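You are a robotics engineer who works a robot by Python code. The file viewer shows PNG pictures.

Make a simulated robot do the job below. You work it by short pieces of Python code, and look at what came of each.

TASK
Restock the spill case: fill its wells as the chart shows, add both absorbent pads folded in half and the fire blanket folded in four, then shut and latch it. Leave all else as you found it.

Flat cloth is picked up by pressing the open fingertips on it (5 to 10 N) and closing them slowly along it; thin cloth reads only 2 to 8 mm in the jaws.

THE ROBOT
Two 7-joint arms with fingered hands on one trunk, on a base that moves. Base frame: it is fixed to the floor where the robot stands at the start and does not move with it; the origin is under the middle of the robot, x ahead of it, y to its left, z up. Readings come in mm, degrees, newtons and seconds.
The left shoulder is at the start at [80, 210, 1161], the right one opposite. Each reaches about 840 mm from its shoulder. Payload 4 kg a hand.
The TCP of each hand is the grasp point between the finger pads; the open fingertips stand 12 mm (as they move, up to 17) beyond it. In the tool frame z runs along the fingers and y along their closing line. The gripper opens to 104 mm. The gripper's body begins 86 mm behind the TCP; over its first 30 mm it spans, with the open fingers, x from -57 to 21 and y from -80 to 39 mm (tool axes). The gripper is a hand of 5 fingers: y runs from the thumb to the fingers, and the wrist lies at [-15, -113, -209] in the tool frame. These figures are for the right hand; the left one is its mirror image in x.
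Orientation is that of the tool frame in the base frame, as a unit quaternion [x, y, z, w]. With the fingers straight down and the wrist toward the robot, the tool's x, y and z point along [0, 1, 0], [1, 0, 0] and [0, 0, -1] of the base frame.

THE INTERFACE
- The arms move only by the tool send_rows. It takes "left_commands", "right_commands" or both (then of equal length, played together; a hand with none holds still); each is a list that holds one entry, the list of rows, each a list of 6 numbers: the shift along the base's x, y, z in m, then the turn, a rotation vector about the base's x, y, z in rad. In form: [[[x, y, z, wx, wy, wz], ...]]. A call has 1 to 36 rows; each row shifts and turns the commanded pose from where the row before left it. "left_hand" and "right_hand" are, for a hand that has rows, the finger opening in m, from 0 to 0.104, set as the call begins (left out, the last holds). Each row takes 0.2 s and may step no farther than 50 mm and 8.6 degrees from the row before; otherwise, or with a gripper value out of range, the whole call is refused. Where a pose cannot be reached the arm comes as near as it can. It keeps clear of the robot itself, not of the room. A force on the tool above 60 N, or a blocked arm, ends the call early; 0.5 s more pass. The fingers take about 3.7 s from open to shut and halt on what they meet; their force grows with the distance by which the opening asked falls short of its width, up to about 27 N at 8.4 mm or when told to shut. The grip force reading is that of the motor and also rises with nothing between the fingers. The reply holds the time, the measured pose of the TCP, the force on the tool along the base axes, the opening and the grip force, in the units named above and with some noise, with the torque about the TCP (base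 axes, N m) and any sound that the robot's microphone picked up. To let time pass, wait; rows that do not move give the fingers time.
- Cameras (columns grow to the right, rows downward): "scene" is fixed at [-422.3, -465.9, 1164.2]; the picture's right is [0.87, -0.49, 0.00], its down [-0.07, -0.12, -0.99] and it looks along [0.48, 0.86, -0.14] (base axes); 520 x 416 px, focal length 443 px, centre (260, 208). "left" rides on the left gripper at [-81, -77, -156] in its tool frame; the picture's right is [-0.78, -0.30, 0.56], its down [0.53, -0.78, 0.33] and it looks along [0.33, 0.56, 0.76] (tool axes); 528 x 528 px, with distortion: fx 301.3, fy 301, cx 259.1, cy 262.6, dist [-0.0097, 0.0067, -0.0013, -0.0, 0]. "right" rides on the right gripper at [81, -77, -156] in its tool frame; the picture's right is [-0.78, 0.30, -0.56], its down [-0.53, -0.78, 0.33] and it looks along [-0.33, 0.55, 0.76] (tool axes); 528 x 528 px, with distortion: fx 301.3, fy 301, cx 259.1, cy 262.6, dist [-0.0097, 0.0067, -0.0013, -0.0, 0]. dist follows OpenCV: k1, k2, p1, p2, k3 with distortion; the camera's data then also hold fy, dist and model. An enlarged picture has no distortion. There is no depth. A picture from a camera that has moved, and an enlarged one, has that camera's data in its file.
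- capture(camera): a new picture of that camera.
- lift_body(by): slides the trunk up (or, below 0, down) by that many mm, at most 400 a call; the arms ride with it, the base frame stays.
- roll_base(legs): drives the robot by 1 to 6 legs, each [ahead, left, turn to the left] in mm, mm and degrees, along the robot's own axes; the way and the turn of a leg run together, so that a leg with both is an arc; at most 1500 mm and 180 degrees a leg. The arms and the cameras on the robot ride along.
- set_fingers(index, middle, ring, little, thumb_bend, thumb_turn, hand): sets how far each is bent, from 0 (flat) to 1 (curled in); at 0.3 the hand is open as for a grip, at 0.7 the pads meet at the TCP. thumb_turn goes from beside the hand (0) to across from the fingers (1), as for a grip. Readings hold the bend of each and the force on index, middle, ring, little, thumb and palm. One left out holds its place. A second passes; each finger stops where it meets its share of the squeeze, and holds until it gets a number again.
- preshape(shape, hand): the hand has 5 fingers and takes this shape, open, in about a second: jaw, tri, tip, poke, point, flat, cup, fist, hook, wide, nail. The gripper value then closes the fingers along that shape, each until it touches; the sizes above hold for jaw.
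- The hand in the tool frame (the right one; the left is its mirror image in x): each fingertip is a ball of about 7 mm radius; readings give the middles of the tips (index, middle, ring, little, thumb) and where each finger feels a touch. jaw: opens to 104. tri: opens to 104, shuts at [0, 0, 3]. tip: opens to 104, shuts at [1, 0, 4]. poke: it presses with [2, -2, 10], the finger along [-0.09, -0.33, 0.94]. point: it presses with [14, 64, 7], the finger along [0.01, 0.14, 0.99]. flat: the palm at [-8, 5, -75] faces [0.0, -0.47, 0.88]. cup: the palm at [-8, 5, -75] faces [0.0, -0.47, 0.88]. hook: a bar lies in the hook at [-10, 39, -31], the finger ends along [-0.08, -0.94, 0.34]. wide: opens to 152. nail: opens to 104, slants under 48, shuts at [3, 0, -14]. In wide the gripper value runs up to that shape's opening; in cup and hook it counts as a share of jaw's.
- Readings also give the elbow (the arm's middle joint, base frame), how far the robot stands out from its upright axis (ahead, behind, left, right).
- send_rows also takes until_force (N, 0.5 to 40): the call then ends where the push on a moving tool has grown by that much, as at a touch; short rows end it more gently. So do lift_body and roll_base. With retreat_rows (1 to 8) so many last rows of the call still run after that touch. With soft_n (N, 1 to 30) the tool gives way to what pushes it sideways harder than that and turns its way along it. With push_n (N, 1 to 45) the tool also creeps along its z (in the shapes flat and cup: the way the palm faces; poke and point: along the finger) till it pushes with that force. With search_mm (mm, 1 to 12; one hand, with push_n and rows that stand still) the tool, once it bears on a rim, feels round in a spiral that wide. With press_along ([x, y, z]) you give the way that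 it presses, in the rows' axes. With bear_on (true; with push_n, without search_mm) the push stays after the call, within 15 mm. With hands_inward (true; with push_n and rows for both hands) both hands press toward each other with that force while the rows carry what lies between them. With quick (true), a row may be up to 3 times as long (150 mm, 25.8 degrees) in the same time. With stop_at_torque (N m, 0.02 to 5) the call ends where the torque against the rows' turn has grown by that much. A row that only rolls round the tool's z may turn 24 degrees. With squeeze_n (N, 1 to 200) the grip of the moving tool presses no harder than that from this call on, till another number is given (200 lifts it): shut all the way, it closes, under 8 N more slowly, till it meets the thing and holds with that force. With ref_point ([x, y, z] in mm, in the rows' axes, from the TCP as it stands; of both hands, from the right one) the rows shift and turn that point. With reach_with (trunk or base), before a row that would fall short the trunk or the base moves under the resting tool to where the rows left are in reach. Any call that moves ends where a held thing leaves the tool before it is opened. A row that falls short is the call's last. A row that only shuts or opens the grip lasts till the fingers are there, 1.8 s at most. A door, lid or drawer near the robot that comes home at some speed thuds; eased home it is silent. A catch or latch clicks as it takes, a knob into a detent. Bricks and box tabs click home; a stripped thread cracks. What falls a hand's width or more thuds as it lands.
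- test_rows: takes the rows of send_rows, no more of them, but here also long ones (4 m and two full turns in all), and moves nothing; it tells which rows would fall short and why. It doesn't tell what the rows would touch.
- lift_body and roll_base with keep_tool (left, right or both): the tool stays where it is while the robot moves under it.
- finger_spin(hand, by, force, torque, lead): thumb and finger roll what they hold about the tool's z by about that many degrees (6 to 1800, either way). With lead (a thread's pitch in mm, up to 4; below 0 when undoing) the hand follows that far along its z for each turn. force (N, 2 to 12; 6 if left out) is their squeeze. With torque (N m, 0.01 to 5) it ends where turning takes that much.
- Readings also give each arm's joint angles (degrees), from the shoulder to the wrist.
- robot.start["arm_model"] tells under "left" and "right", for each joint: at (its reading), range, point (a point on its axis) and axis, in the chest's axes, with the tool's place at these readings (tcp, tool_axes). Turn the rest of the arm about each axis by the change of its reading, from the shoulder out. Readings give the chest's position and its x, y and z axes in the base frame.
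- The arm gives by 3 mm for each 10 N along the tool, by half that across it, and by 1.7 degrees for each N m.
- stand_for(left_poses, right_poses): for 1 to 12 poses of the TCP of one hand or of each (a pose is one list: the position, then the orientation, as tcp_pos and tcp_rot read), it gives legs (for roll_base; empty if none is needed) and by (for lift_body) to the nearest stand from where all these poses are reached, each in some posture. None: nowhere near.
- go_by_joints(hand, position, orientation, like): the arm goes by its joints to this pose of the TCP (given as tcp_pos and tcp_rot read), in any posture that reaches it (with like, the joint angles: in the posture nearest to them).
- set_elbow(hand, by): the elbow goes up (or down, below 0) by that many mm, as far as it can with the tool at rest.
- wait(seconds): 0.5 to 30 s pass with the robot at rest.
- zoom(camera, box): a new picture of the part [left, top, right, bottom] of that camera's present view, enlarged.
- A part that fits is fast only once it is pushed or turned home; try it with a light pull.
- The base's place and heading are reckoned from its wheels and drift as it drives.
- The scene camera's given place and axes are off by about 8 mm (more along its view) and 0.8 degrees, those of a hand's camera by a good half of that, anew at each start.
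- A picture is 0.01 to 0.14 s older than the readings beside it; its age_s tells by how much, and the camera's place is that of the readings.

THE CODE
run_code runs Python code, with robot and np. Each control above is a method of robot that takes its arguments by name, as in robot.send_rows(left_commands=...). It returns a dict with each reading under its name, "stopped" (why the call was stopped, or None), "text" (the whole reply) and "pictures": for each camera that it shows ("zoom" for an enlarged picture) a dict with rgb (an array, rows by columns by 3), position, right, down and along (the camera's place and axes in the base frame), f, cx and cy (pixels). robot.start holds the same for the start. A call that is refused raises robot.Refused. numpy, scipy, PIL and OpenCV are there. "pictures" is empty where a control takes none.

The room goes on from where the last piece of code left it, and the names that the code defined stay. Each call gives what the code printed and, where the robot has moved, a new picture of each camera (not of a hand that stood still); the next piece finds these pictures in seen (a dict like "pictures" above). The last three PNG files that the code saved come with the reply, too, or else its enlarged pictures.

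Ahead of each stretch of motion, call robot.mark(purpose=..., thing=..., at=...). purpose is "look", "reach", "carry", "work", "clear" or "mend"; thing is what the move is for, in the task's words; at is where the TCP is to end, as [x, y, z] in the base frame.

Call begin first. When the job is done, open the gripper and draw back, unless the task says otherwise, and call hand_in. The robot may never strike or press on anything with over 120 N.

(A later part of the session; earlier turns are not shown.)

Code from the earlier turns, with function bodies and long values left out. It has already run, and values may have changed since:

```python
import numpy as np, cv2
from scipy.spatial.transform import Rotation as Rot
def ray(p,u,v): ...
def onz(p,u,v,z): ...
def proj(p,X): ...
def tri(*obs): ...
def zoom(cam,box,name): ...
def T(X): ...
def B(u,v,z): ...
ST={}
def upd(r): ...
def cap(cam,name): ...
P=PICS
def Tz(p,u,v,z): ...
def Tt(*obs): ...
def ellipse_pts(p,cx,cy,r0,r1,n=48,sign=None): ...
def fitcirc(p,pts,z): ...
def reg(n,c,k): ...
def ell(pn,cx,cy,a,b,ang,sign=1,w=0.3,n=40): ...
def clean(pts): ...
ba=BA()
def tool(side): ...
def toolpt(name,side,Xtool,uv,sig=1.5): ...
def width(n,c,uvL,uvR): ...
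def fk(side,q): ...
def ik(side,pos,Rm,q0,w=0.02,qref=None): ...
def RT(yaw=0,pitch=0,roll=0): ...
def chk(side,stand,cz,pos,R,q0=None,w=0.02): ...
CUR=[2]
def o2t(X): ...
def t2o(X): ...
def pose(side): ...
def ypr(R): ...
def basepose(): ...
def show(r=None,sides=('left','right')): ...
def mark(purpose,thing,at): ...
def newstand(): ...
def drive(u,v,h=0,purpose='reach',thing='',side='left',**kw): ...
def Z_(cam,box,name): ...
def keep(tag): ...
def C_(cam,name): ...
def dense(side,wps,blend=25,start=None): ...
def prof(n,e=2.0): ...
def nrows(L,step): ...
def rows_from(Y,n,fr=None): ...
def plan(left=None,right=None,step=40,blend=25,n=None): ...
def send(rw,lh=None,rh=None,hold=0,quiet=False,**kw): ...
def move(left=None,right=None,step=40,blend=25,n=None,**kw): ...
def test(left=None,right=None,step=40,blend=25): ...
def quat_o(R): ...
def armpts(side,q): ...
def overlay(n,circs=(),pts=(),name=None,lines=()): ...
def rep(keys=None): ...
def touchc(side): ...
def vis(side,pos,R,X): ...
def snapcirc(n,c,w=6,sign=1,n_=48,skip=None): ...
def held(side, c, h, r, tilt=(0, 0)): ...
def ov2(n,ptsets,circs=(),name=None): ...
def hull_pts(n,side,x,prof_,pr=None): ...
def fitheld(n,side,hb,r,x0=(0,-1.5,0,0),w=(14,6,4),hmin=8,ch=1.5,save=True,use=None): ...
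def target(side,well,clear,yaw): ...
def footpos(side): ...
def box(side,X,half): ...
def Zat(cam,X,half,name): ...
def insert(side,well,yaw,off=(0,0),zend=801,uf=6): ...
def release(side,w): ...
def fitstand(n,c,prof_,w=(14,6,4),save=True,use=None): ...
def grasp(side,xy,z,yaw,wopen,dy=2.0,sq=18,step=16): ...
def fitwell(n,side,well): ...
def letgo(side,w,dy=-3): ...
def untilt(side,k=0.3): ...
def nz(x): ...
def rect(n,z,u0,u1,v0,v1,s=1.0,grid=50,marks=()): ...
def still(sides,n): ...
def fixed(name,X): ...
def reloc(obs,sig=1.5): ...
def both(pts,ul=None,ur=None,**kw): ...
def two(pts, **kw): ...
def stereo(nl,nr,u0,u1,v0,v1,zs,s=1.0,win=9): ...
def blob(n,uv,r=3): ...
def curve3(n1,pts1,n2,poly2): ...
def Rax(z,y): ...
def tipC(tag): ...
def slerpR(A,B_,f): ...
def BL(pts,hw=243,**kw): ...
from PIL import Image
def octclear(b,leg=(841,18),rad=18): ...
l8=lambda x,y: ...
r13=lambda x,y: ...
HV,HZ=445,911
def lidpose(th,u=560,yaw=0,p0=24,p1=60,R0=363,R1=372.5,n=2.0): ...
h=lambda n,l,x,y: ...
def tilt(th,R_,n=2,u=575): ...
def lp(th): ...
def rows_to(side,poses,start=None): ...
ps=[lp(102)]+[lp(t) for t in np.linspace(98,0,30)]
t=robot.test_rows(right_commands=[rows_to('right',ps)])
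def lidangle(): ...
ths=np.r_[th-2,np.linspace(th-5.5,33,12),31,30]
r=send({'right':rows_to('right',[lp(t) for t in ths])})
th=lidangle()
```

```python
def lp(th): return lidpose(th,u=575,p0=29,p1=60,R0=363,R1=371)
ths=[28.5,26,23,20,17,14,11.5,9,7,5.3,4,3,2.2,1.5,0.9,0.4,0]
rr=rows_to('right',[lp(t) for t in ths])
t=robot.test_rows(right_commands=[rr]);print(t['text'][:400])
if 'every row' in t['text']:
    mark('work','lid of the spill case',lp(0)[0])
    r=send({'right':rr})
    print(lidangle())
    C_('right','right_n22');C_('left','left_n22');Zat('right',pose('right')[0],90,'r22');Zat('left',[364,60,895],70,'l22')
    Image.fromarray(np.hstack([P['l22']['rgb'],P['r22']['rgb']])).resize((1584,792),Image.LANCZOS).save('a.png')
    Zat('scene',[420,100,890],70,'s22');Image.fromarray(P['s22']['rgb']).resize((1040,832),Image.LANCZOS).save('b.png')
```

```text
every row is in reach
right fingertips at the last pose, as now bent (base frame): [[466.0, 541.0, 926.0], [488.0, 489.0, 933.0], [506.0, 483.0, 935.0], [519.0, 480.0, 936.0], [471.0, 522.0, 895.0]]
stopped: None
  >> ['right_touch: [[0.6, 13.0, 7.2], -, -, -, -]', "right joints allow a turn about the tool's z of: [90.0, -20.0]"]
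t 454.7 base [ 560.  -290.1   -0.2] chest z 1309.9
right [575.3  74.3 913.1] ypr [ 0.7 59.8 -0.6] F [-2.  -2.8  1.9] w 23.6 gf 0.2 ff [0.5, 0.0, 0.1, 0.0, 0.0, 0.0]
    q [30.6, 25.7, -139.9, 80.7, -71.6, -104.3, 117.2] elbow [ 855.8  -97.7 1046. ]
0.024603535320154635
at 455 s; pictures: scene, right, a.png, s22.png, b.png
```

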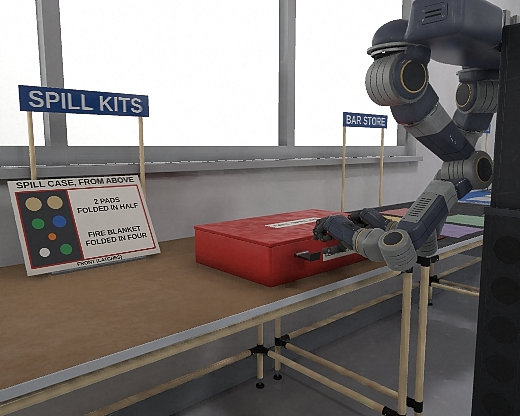

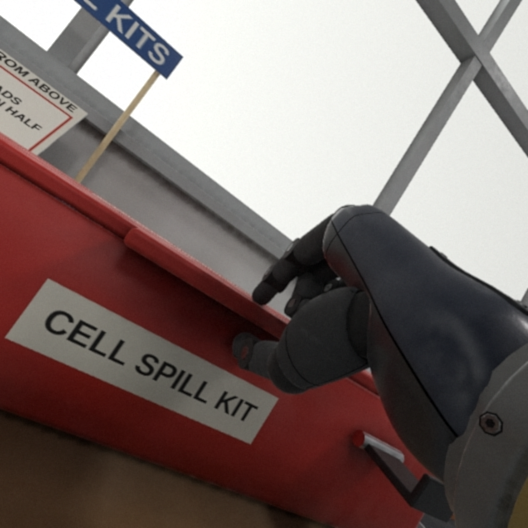

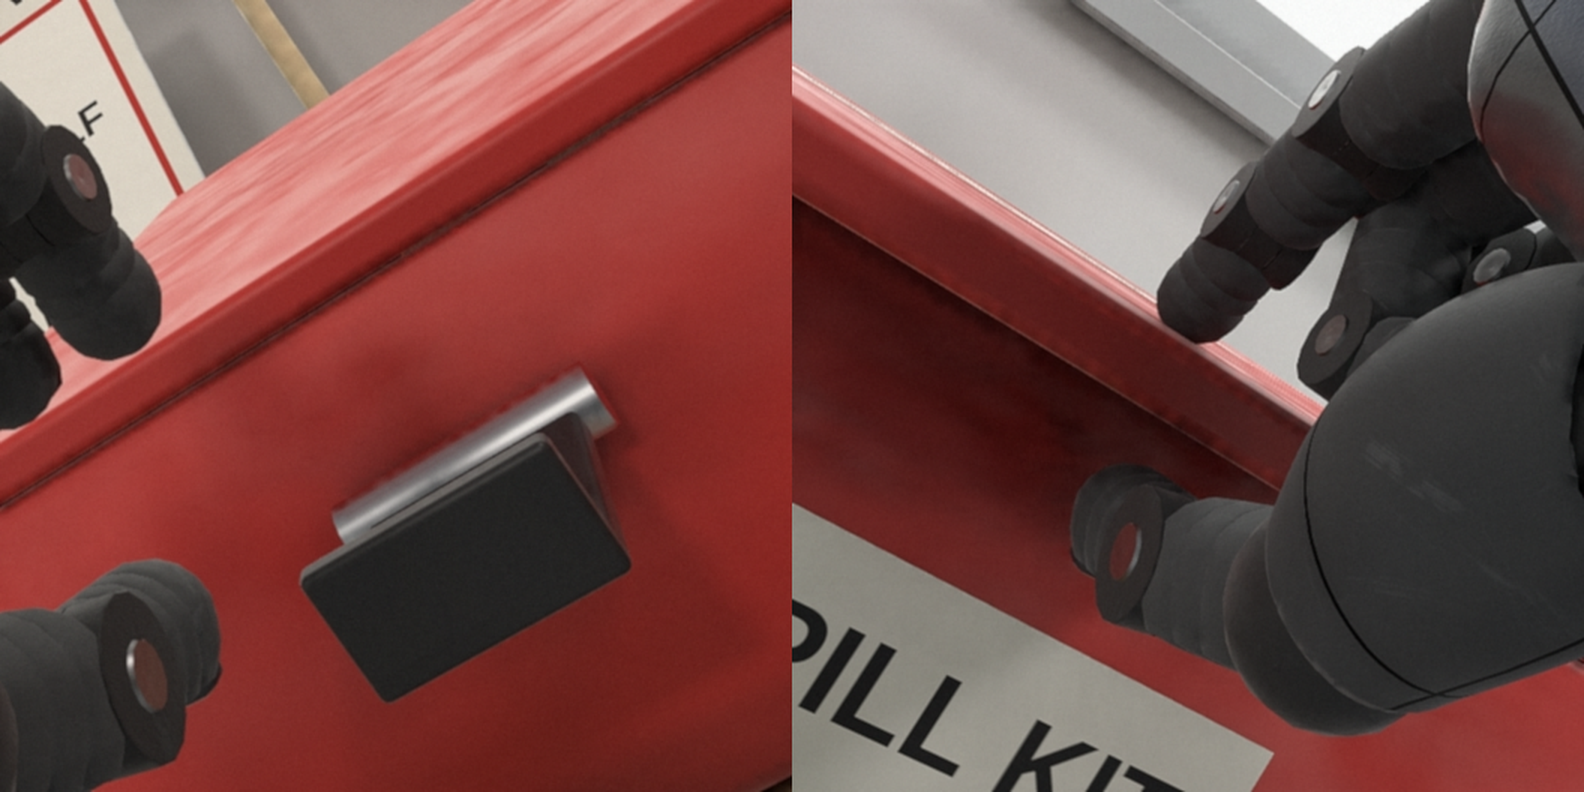

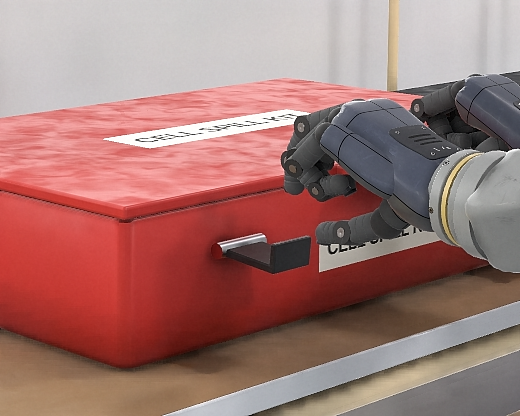

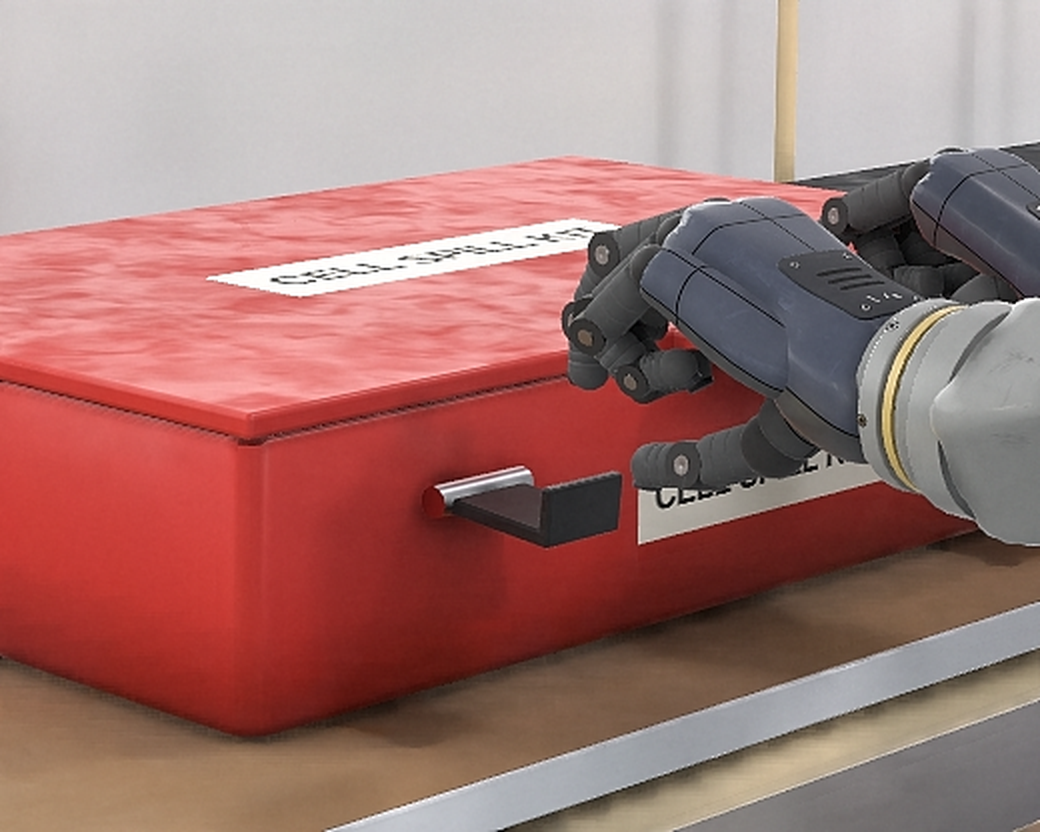

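```python
a=ba.tri(('l22',388/1.5,701/1.5),('s22',546/2,547/2));b=ba.tri(('l22',631/1.5,566/1.5),('s22',618/2,529/2));print(a,b)
print('on v=22',ba.onplane('l22',[(388/1.5,701/1.5),(631/1.5,566/1.5),(301/1.5,582/1.5),(549/1.5,440/1.5)],1,22))
print('pin',ba.onplane('l22',[(340/1.5,528/1.5),(600/1.5,400/1.5)],1,74))
print('lid edge',ba.onplane('l22',[(400/1.5,257/1.5),(400/1.5,205/1.5)],1,81))
print('left tips',ST['left_fingertips'])
PV,PZ=74,874
def thumbpose(side,u,v,z,pitch=60,w=80,yaw=0):
    R_=RT(yaw,pitch);return (np.array([u,v,z])-R_@np.array([0,-(w/2+8),2.5]),R_)
def latchpt(al,rho=40,n=11): a=np.radians(al);return PV-rho*np.cos(a)-n*np.sin(a),PZ+rho*np.sin(a)-n*np.cos(a)
L=[thumbpose('left',364,-8,850),thumbpose('left',364,34,850)]
ps=L+[thumbpose('left',364,*latchpt(a)) for a in (-5,10,25,40,55,70,80,90)]
t=robot.test_rows(left_commands=[rows_to('left',ps)]);print(t['text'][:500])
```

```text
(array([346.3,  24.1, 867.2]), [0.7, 0.7]) (array([384.8,  23.7, 867.3]), [0.8, 0.8])
on v=22 [[347.1  22.  868.8]
 [385.1  22.  868.8]
 [346.3  22.  888.8]
 [385.5  22.  888.5]]
pin [[341.   74.  878.3]
 [388.8  74.  874.9]]
lid edge [[374.   81.  910.3]
 [379.   81.  917.6]]
left tips [[-8.9, 18.3, 3.0], [9.9, 19.2, 4.2], [25.7, -8.3, -56.0], [36.4, -7.2, -62.0], [-0.9, -20.4, 2.4]]
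every row is in reach
left fingertips at the last pose, as now bent (base frame): [[267.0, 504.0, 972.0], [250.0, 501.0, 971.0], [249.0, 434.0, 978.0], [240.0, 426.0, 981.0], [263.0, 483.0, 938.0]]
at 455 s; pictures: scene
```

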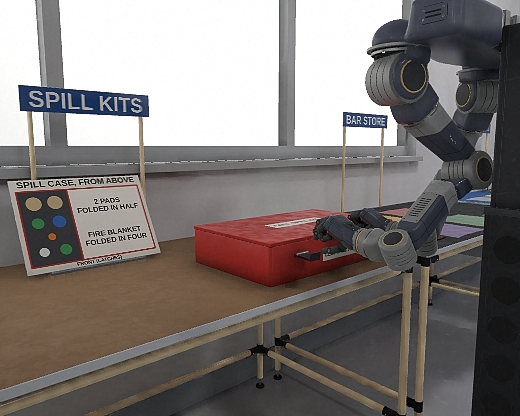

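```python
PV,PZ=74.5,874.5
pr=pose('right')[0]
R=[((577,25,912),RT(0,60)),((640,0,902),RT(0,60)),thumbpose('right',723,-6,850)]
L=[thumbpose('left',365,-6,850)]
rw=plan(L,R,step=22,blend=20)
t=robot.test_rows(**{s+'_commands':[x[:36]] for s,x in rw.items()});print(len(rw['left']),t['text'][:400])
if 'every row' in t['text']:
    mark('reach','latches of the spill case',R[-1][0])
    r=send(rw,lh=80,rh=80)
    print(ST['left_fingertips'],ST['right_fingertips'])
    C_('right','right_n23');C_('left','left_n23');Zat('right',[723,40,870],90,'r23');Zat('left',[365,40,870],90,'l23')
    ims=[overlay(n,lines=[((u-20,23.5,867.5),(u+20,23.5,867.5)),((u-20,23.5,887.5),(u+20,23.5,887.5)),((u-24,PV,PZ),(u+24,PV,PZ))]) for n,u in (('l23',365.5),('r23',723))]
    Image.fromarray(np.hstack(ims)).resize((1584,792),Image.LANCZOS).save('a.png')
```

```text
11 right hand would fall short: row 4, 5, 6, 7, 8, 9, 10, 11 (row 4: joint 3, 6 at its end (1 is at the shoulder); short by 15.0 mm and 0.0 degrees; another posture of the arm reaches the last pose; with reach_with the robot looks for a place from which the rows are in reach)
left fingertips at the last pose, as now bent (base frame): [[284.0, 437.0, 908.0], [267.0, 434.0, 907.0], [266.0, 367.0, 914.
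at 455 s; pictures: scene
```

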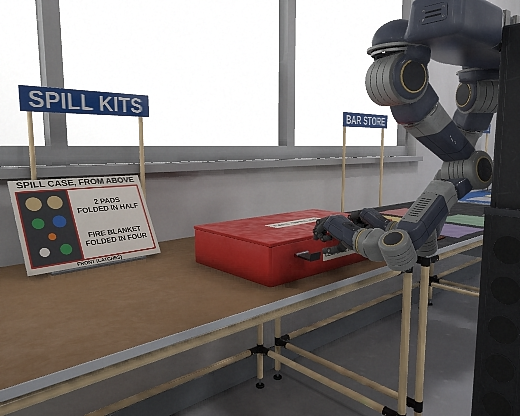

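```python
for yaw,pit in ((20,55),(30,55),(40,55),(30,48),(45,60),(45,50)):
    R=[((580,35,914),RT(yaw*0.35,58)),((650,0,905),RT(yaw*0.8,pit)),thumbpose('right',730,-6,850,pit,80,yaw)]
    rw=plan(None,R,step=22,blend=20)['right']
    ps=[thumbpose('right',725,34,850,pit,80,yaw)]+[thumbpose('right',725,*latchpt(a),pit,80,yaw) for a in (-5,10,25,40,55,70,80,90)]
    rr=rw+rows_to('right',ps,start=R[-1])
    t=robot.test_rows(right_commands=[rr]);print(yaw,pit,len(rw),t['text'].split('\n')[0][:200])
```

```text
20 55 11 right hand would fall short: row 3, 4, 5, 6, 7, 8, 9, 10, 11 (row 3: joint 3, 6 at its end (1 is at the shoulder); short by 15.0 mm and 3.0 degrees; another posture of the arm reaches the last pose; w
30 55 11 right hand would fall short: row 3, 4, 5, 6, 7, 8, 9, 10, 11 (row 3: joint 3, 6 at its end (1 is at the shoulder); short by 10.0 mm and 3.0 degrees; another posture of the arm reaches the last pose; w
40 55 13 right hand would fall short: row 3, 4, 5, 6, 7, 8, 9, 10, 11, 12, 13 (row 3: joint 3, 6 at its end (1 is at the shoulder); short by 6.0 mm and 2.0 degrees; another posture of the arm reaches the last 
30 48 12 right hand would fall short: row 3, 4, 5, 6, 7, 8, 9, 10, 11, 12 (row 3: joint 3, 6 at its end (1 is at the shoulder); short by 8.0 mm and 2.0 degrees; another posture of the arm reaches the last pose
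45 60 14 right hand would fall short: row 3, 4, 5, 6, 7, 8, 9, 10, 11, 12, 13, 14 (row 3: joint 3, 6 at its end (1 is at the shoulder); short by 5.0 mm and 2.0 degrees; another posture of the arm reaches the l
45 50 14 right hand would fall short: row 3, 4, 5, 6, 7, 8, 9, 10, 11, 12, 13, 14 (row 3: joint 3, 6 at its end (1 is at the shoulder); short by 5.0 mm and 2.0 degrees; another posture of the arm reaches the l
at 455 s; pictures: scene
```

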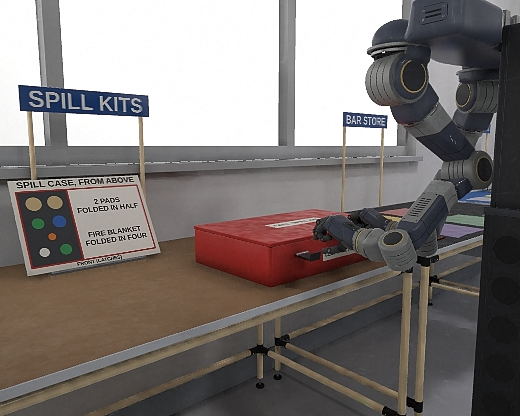

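```python
for R in ([((582,48,925),RT(10,54)),((700,90,1040),RT(25,35)),((830,120,1100),RT(25,20))],
          [((582,45,920),RT(15,55)),((640,60,1000),RT(25,40)),((830,120,1100),RT(25,20))],
          [((578,45,922),RT(8,52)),((620,70,1020),RT(20,35)),((830,120,1100),RT(25,20))]):
    rw=plan(None,R,step=25,blend=20)['right']
    t=robot.test_rows(right_commands=[rw]);print(len(rw),t['text'].split('\n')[0][:200])
for yaw in (0,-15,-30):
    ps=[thumbpose('left',365,-6,850),thumbpose('left',365,34,850)]+[thumbpose('left',365,*latchpt(a)) for a in (-5,25,55,90)]+[thumbpose('left',365,10,905),thumbpose('left',540,-10,870,60,80,yaw/2),thumbpose('left',720,-6,850,60,80,yaw),thumbpose('left',722,34,850,60,80,yaw)]+[thumbpose('left',722,*latchpt(a),60,80,yaw) for a in (-5,25,55,90)]
    t=robot.test_rows(left_commands=[rows_to('left',ps)]);print(yaw,t['text'].split('\n')[0][:300])
```

```text
17 right hand would fall short: row 3, 4, 5, 6, 7, 8, 9, 10, 11, 12, 13, 14, 15, 16, 17 (row 3: joint 3, 6 at its end (1 is at the shoulder); short by 7.0 mm and 3.0 degrees; another posture of the arm r
18 right hand would fall short: row 3, 4, 5, 6, 7, 8, 9, 10, 11, 12, 13, 14, 15, 16, 17, 18 (row 3: joint 3, 6 at its end (1 is at the shoulder); short by 6.0 mm and 3.0 degrees; another posture of the a
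18 right hand would fall short: row 4, 5, 6, 7, 8, 9, 10, 11, 12, 13, 14, 15, 16, 17, 18 (row 4: joint 3, 6 at its end (1 is at the shoulder); short by 15.0 mm and 4.0 degrees; another posture of the arm
0 left hand would fall short: row 8, 9, 10, 11, 12, 13, 14 (row 8: the arm would meet the other arm; short by 8.0 mm and 0.0 degrees; the last pose is in reach with the trunk moved by -150.0 mm; with reach_with the robot looks for a place from which the rows are in reach)
-15 left hand would fall short: row 9, 10, 11, 12, 13, 14 (row 9: the arm would meet the other arm; short by 172.0 mm and 7.0 degrees; the last pose is in reach with the trunk moved by -100.0 mm; with reach_with the robot looks for a place from which the rows are in reach)
-30 left hand would fall short: row 9, 10, 11, 12, 13, 14 (row 9: the arm would meet the other arm; short by 156.0 mm and 12.0 degrees; the last pose is in reach with the trunk moved by -50.0 mm; with reach_with the robot looks for a place from which the rows are in reach)
at 455 s; pictures: scene
```

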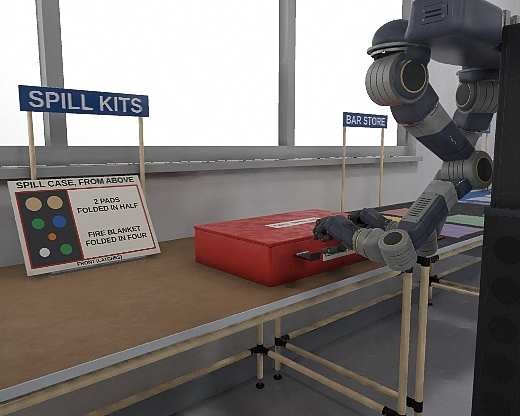

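```python
for b in ((560,-400,0),(560,-440,0),(530,-440,0),(560,-480,0)):
  for yaw in (0,15):
    out=[]
    for s,u,sg in (('right',723,1),('left',365,-1)):
        q=ST[s+'_joint angles'];p0,R0_=pose(s);p0=p0+[b[0]-560,b[1]+290,0];p1,R1_=thumbpose(s,u,-6,850,58,80,sg*yaw);ms=[]
        for f in np.linspace(0.1,1,10):
            Rm=Rot.from_rotvec(f*Rot.from_matrix(R1_@R0_.T).as_rotvec()).as_matrix()@R0_
            q,e,m,el=chk(s,b,1310,p0+f*(p1-p0),Rm,q);ms.append(m if e<1 else -e)
        for a in (-5,45,90):
            q,e,m,el=chk(s,b,1310,*thumbpose(s,u,*latchpt(a),58,80,sg*yaw),q);ms.append(m if e<1 else -e)
        out.append('%s min %.0f end %.0f q %s el %s'%(s,min(ms),ms[-1],q.round(),el.round()))
    print(b,yaw,'\n   '+'\n   '.join(out))
```

```text
(560, -400, 0) 0 
   right min -43 end 5 q [  72.   44. -142.   94.  -79.  -70.  124.] el [ 983. -265. 1105.]
   left min 20 end 36 q [  66.  -30.  -34.   94.  110.  -39. -132.] el [ 499. -399. 1060.]
(560, -400, 0) 15 
   right min -52 end 4 q [  75.   51. -143.   93.  -92.  -56.  140.] el [1010. -272. 1134.]
   left min 21 end 47 q [  53.  -19.  -23.   92.  104.  -48. -116.] el [ 440. -399. 1033.]
(560, -440, 0) 0 
   right min -15 end 15 q [  71.   40. -132.   89.  -81.  -61.  124.] el [ 967. -309. 1088.]
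   left min 20 end 35 q [  72.  -24.  -45.   89.  113.  -33. -133.] el [ 476. -417. 1042.]
(560, -440, 0) 15 
   right min -29 end 13 q [  73.   48. -134.   88.  -94.  -49.  142.] el [ 997. -307. 1119.]
   left min 21 end 53 q [  54.  -12.  -31.   87.  108.  -41. -117.] el [ 409. -416. 1020.]
(530, -440, 0) 0 
   right min -25 end 13 q [  74.   43. -134.   89.  -82.  -59.  128.] el [ 953. -318. 1102.]
   left min 20 end 32 q [  75.  -29.  -48.   89.  113.  -33. -138.] el [ 469. -417. 1054.]
(530, -440, 0) 15 
   right min -37 end 12 q [  75.   51. -135.   87.  -96.  -49.  148.] el [ 980. -312. 1134.]
   left min 21 end 49 q [  58.  -15.  -38.   88.  108.  -39. -120.] el [ 394. -421. 1025.]
(560, -480, 0) 0 
   right min 0 end 27 q [  69.   34. -120.   83.  -86.  -50.  124.] el [ 940. -355. 1066.]
   left min 20 end 24 q [  83.  -18.  -62.   84.  119.  -27. -137.] el [ 451. -431. 1028.]
(560, -480, 0) 15 
   right min -11 end 23 q [  68.   45. -124.   82.  -97.  -43.  145.] el [ 981. -335. 1105.]
   left min 21 end 47 q [  48.   -3.  -34.   81.  117.  -33. -120.] el [ 367. -431. 1012.]
at 455 s; pictures: none, as the robot has not moved
```

```python
for b in ((600,-470,0),):
  for yaw in (-10,0):
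    for s,u,sg in (('right',723,1),('left',365,-1)):
        q=ST[s+'_joint angles'];p0,R0_=pose(s);p0=p0+[b[0]-560,b[1]+290,0];p1,R1_=thumbpose(s,u,0,850,56,80,sg*yaw);ms=[]
        for f in np.linspace(0.1,1,10):
            Rm=Rot.from_rotvec(f*Rot.from_matrix(R1_@R0_.T).as_rotvec()).as_matrix()@R0_
            q,e,m,el=chk(s,b,1310,p0+f*(p1-p0),Rm,q);ms.append(m if e<1 else -e)
        for a in (-5,45,90):
            q,e,m,el=chk(s,b,1310,*thumbpose(s,u,*latchpt(a),56,80,sg*yaw),q);ms.append(m if e<1 else -e)
        print(yaw,s,np.round(ms))
mark('clear','lid of the spill case',(615,-106,913))
send(still(('right',),1),rh=36,quiet=True)
r=drive(600,-470,0,'clear','lid of the spill case',side='right');show(r)
C_('right','right_n24');C_('left','left_n24')
ims=[overlay(n,lines=[l for u in (365.5,723) for l in [((u-20,23.5,867.5),(u+20,23.5,867.5)),((u-20,23.5,887.5),(u+20,23.5,887.5)),((u-24,PV,PZ),(u+24,PV,PZ))]]) for n in ('left_n24','right_n24')]
Image.fromarray(np.hstack(ims)).resize((1584,792),Image.LANCZOS).save('a.png')
```

```text
-10 right [ 4.  4.  4.  5.  6.  8.  9. 11. 13. 16. 28. 27. 38.]
-10 left [20. 22. 23. 25. 27. 29. 31. 31. 28. 25. 20. 24. 19.]
0 right [ 3.  3.  2.  2.  3.  4.  5.  7.  8. 10. 21. 21. 29.]
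0 left [21. 23. 25. 28. 30. 33. 36. 39. 38. 36. 33. 38. 38.]
stopped: None
t 457.4 base [ 596.6 -468.7   -0.2] chest z 1309.9
left [ 382.7 -198.5  925.4] ypr [-4.5 54.8 -0. ] F [ 0.4 -0.4  1.7] w 25.1 gf 0.1 ff [0.0, 0.1, 0.0, 0.0, 0.0, 0.0]
    q [71.6, -44.8, 11.5, 98.5, 101.3, -90.9, -125.2] elbow [ 603.1 -457.2 1111. ]
right [ 612.7 -103.6  913.2] ypr [ 0.9 59.8 -0.5] F [-1.1 -0.7  0.2] w 37.6 gf 0.1 ff [0.1, 0.0, 0.0, 0.1, 0.0, 0.1]
    q [30.6, 25.7, -140.0, 80.6, -71.6, -104.4, 117.3] elbow [ 893.4 -273.1 1046. ]
at 457 s; pictures: scene, right, left, ov_left_n24.png, ov_right_n24.png, a.png
```

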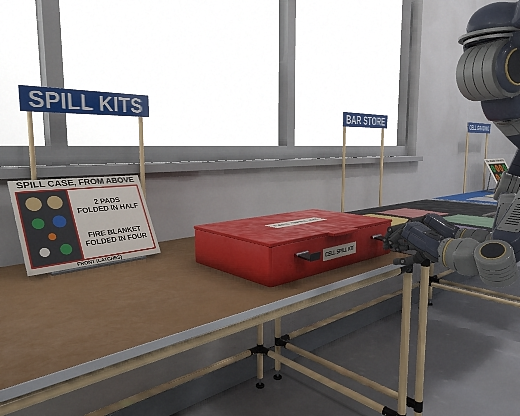

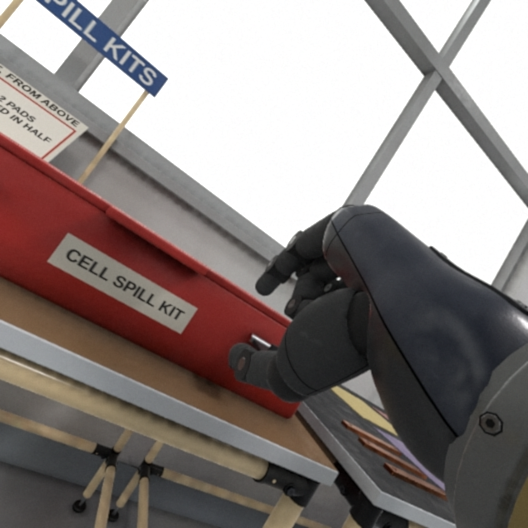

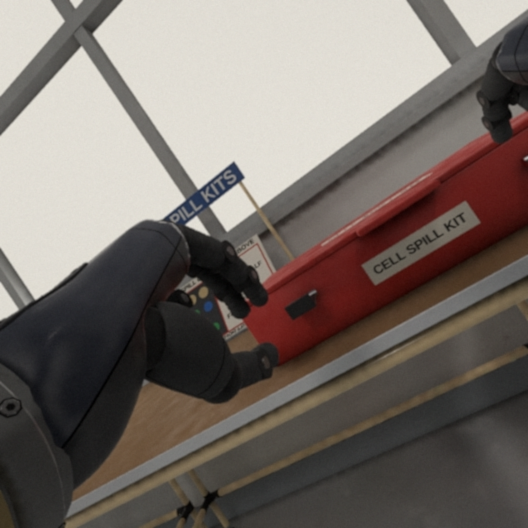

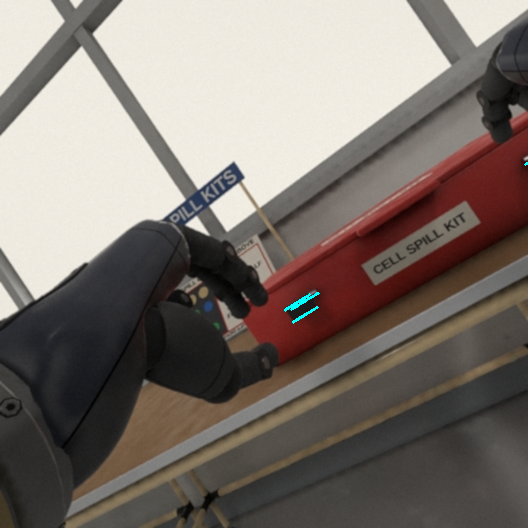

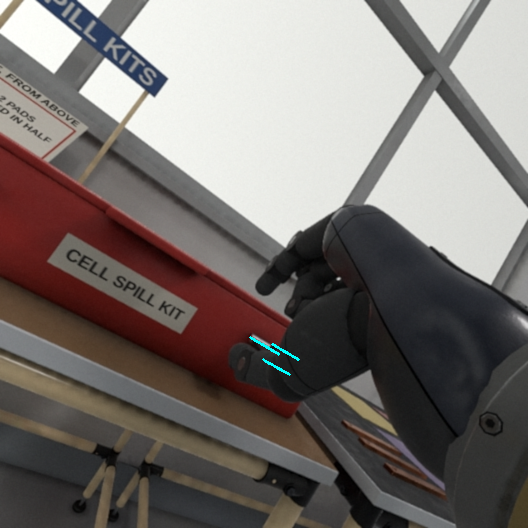

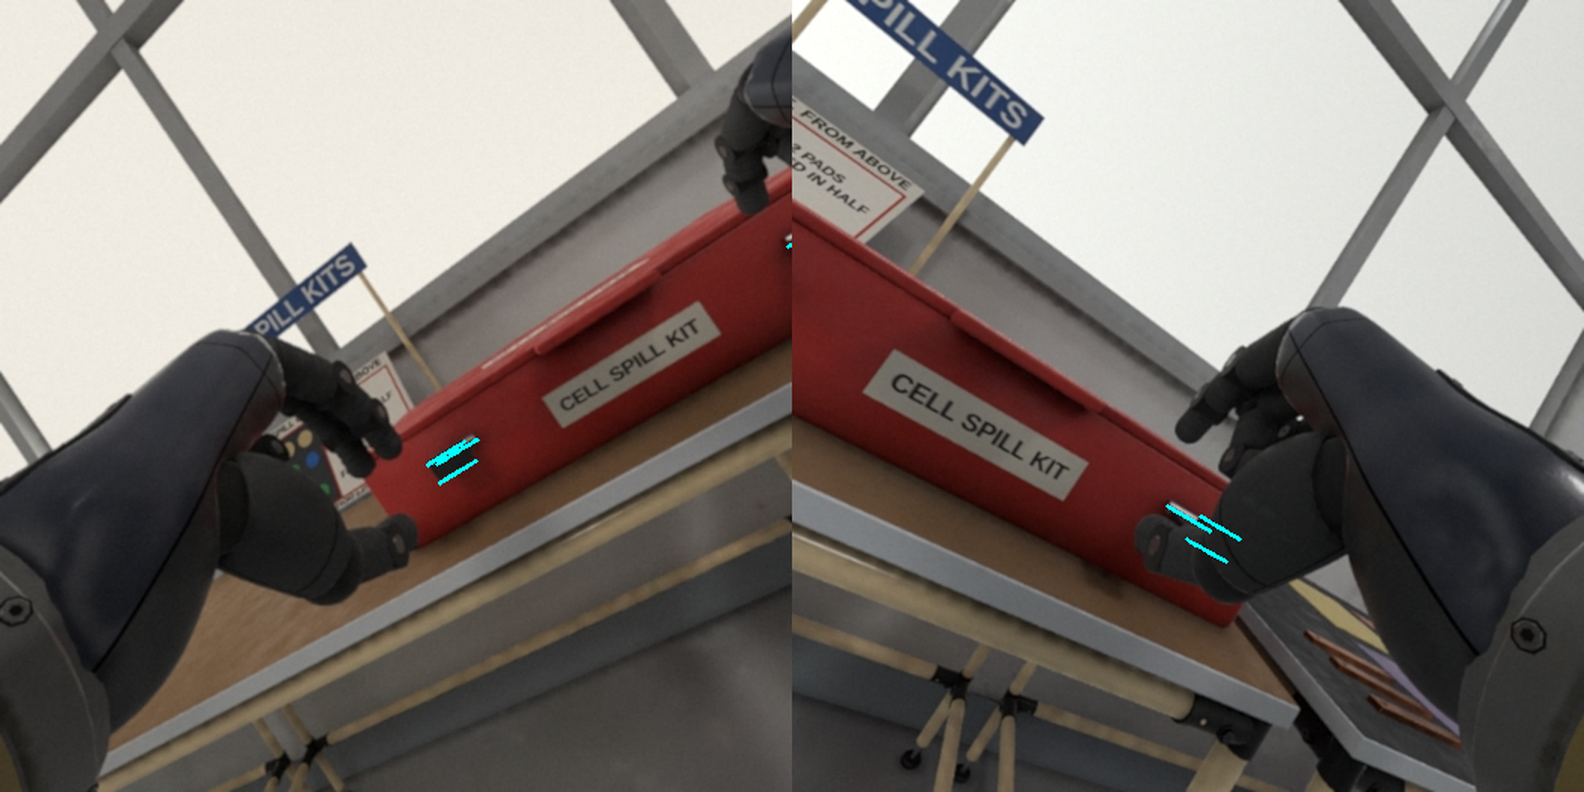

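```python
PIT=57
R=[((635,-40,905),RT(-4,58)),thumbpose('right',723,-2,850,PIT,80,-6)]
L=[thumbpose('left',365,-2,850,PIT,80,0)]
rw=plan(L,R,step=22,blend=30)
arc=lambda s,u,yaw:[thumbpose(s,u,34,851,PIT,80,yaw)]+[thumbpose(s,u,*latchpt(a),PIT,80,yaw) for a in (-5,10,25,40,55,70,80,90)]
full={'left':rw['left']+rows_to('left',arc('left',365,0),start=L[-1]),'right':rw['right']+rows_to('right',arc('right',723,-6),start=R[-1])}
t=robot.test_rows(**{s+'_commands':[x[:36]] for s,x in full.items()});print(len(rw['left']),t['text'][:400])
if 'every row' in t['text']:
    mark('reach','latches of the spill case',R[-1][0])
    r=send(rw,lh=80,rh=80)
    print(ST['left_fingertips'],ST['right_fingertips'])
    C_('right','right_n25');C_('left','left_n25');Zat('right',[723,40,870],90,'r25');Zat('left',[365,40,870],90,'l25')
    ims=[overlay(n,lines=[((u-20,23.5,867.5),(u+20,23.5,867.5)),((u-20,23.5,887.5),(u+20,23.5,887.5)),((u-24,PV,PZ),(u+24,PV,PZ))]) for n,u in (('l25',365.5),('r25',723))]
    Image.fromarray(np.hstack(ims)).resize((1584,792),Image.LANCZOS).save('a.png')
    Zat('scene',[365,30,880],45,'s25');Image.fromarray(P['s25']['rgb']).resize((1040,832),Image.LANCZOS).save('b.png')
```

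```text
12 every row is in reach
left fingertips at the last pose, as now bent (base frame): [[267.0, 509.0, 970.0], [249.0, 506.0, 970.0], [249.0, 439.0, 980.0], [239.0, 432.0, 983.0], [263.0, 486.0, 938.0]]
right fingertips at the last pose, as now bent (base frame): [[610.0, 594.0, 975.0], [626.0, 536.0, 979.0], [643.0, 530.0, 980.0], [656.0, 525.0, 982.0], [614.0, 565.0, 932.0]]
stopped: None
  >> ["left joints allow a turn about the tool's z of: [300.0, -90.0]", "right joints allow a turn about the tool's z of: [90.0, -320.0]"]
t 460.3 base [ 596.6 -468.7   -0.2] chest z 1310.1
left [364.7  23.5 891. ] ypr [ 0.  56.9 -0. ] F [ 0.2 -0.7  1.5] w 79.4 gf 0.0 ff [0.1, 0.1, 0.0, 0.0, 0.0, 0.0]
    q [89.7, -27.0, -38.5, 79.0, 102.7, -54.8, -133.4] elbow [ 538.9 -402.9 1050. ]
right [725.4  23.3 890.8] ypr [-6.  57.2  0.2] F [-2.  -1.3 -0.5] w 78.3 gf 0.1 ff [0.1, 0.0, 0.1, 0.0, 0.0, 0.0]
    q [42.1, 39.7, -137.8, 76.5, -62.3, -89.2, 130.1] elbow [ 955.6 -248.8 1089. ]
[[-8.6, 47.1, 4.5], [8.3, 46.6, 3.4], [25.7, -8.3, -56.0], [36.4, -7.2, -62.0], [0.0, -47.6, 2.8]] [[0.1, 46.2, 5.0], [-8.8, -3.9, -48.3], [-25.0, -6.3, -55.9], [-36.9, -9.0, -62.2], [0.6, -48.0, 3.0]]
at 460 s; pictures: scene, right, left, a.png, s25.png, b.png
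```

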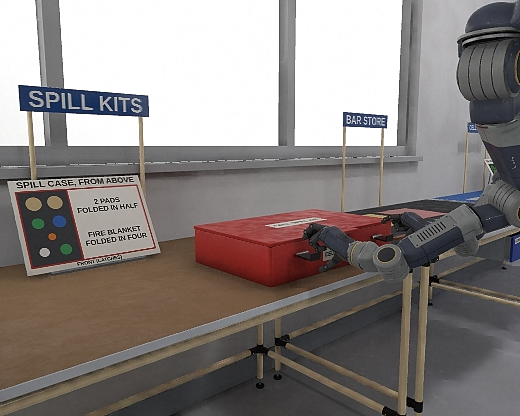

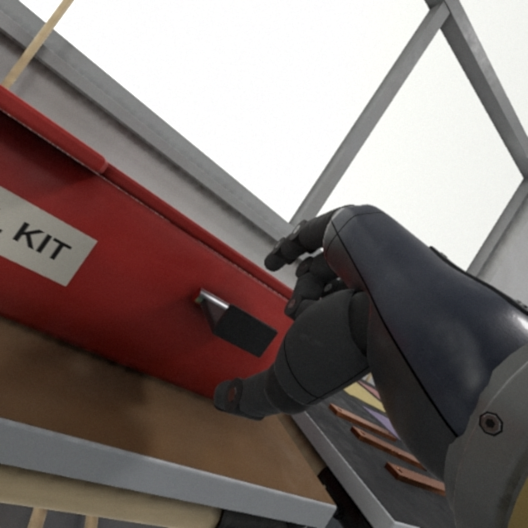

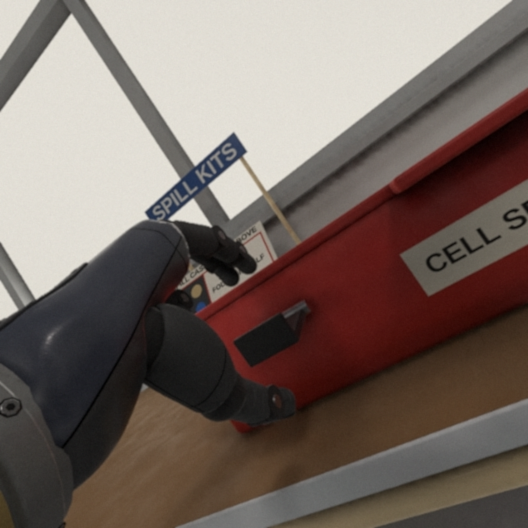

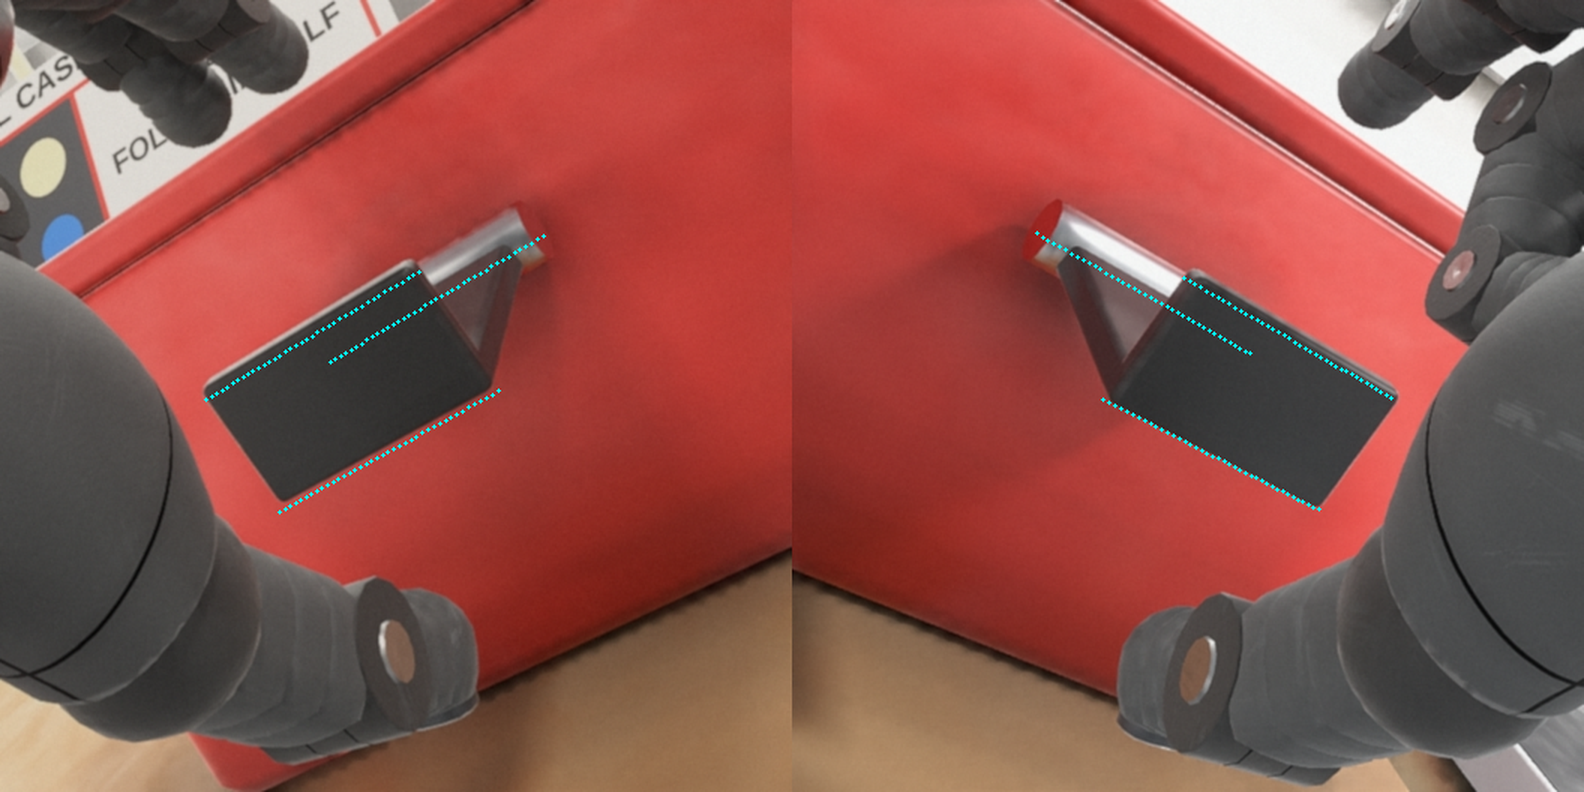

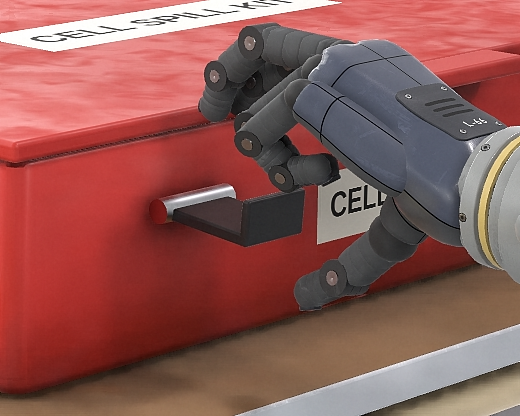

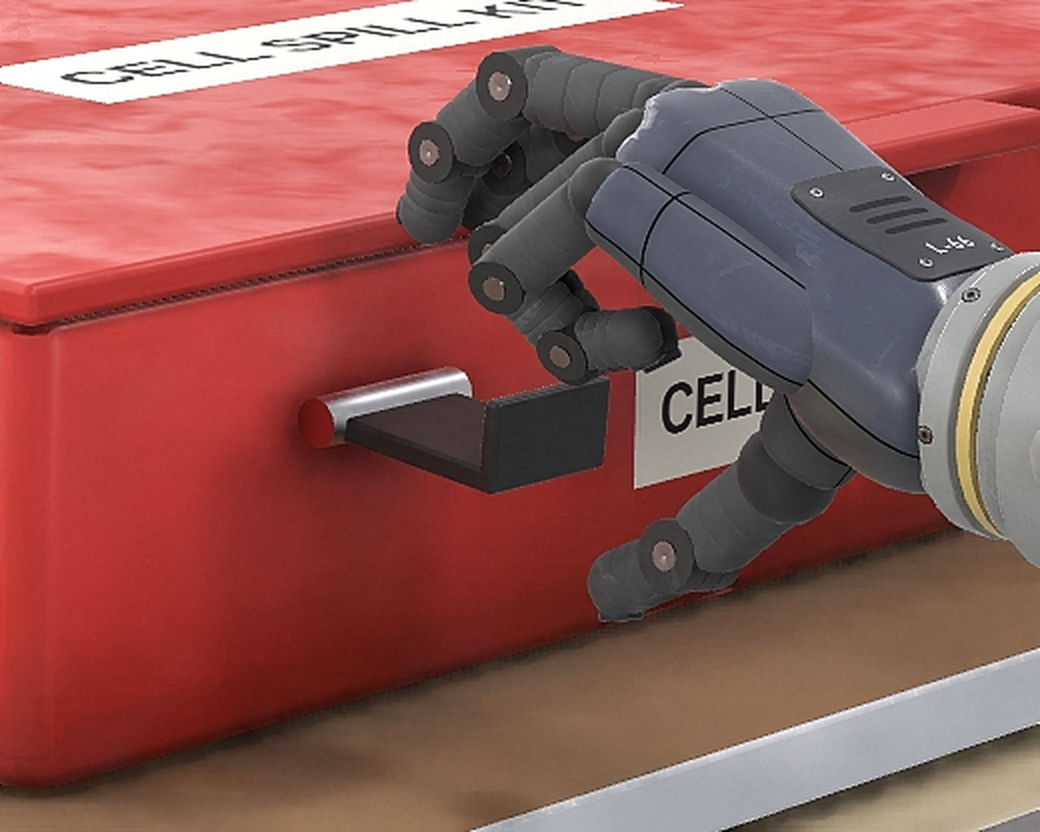

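```python
def both(pts): 
    return {'left':rows_to('left',[thumbpose('left',365,v,z,PIT,80,0) for v,z in pts]),'right':rows_to('right',[thumbpose('right',723.5,v,z,PIT,80,-6) for v,z in pts])}
pts=[(10,851),(22,853),(31,856)]+[latchpt(a) for a in (-4,6,17,28,39,50,60,66)]
mark('work','latches of the spill case',thumbpose('right',723.5,*pts[-1],PIT,80,-6)[0])
r=send(both(pts))
def lookl(tag):
    Zat('right',[723,60,900],80,'r'+tag);Zat('left',[365,60,900],80,'l'+tag)
    Image.fromarray(np.hstack([P['l'+tag]['rgb'],P['r'+tag]['rgb']])).resize((1584,792),Image.LANCZOS).save('a.png')
    Zat('scene',[365,60,900],35,'s'+tag);Image.fromarray(P['s'+tag]['rgb']).resize((1040,832),Image.LANCZOS).save('b.png')
lookl('26')
```

```text
stopped: None
  >> ['left_touch: [-, -, -, -, [0.7, -41.2, 6.2]]', 'right_touch: [-, -, -, -, [-0.2, -41.2, 6.1]]', "left joints allow a turn about the tool's z of: [310.0, -70.0]", "right joints allow a turn about the tool's z of: [110.0, -130.0]"]
t 462.9 base [ 596.6 -468.7   -0.2] chest z 1310.1
left [364.9  71.7 948.3] ypr [ 0.  56.9 -0. ] F [-0.4 -0.3 -0.7] w 79.8 gf 0.1 ff [0.0, 0.1, 0.0, 0.1, 0.7, 0.0]
    q [87.0, -21.9, -51.3, 86.5, 102.5, -38.2, -124.0] elbow [ 511.5 -410.8 1037. ]
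right [725.7  72.1 948.4] ypr [-5.9 56.8 -0.5] F [-1.2 -2.   0.4] w 76.0 gf 0.2 ff [0.0, 0.0, 0.0, 0.0, 0.3, 0.0]
    q [41.4, 46.5, -128.9, 84.2, -57.4, -83.1, 122.1] elbow [ 970.2 -230.7 1113. ]
at 463 s; pictures: scene, right, left, a.png, s26.png, b.png
```

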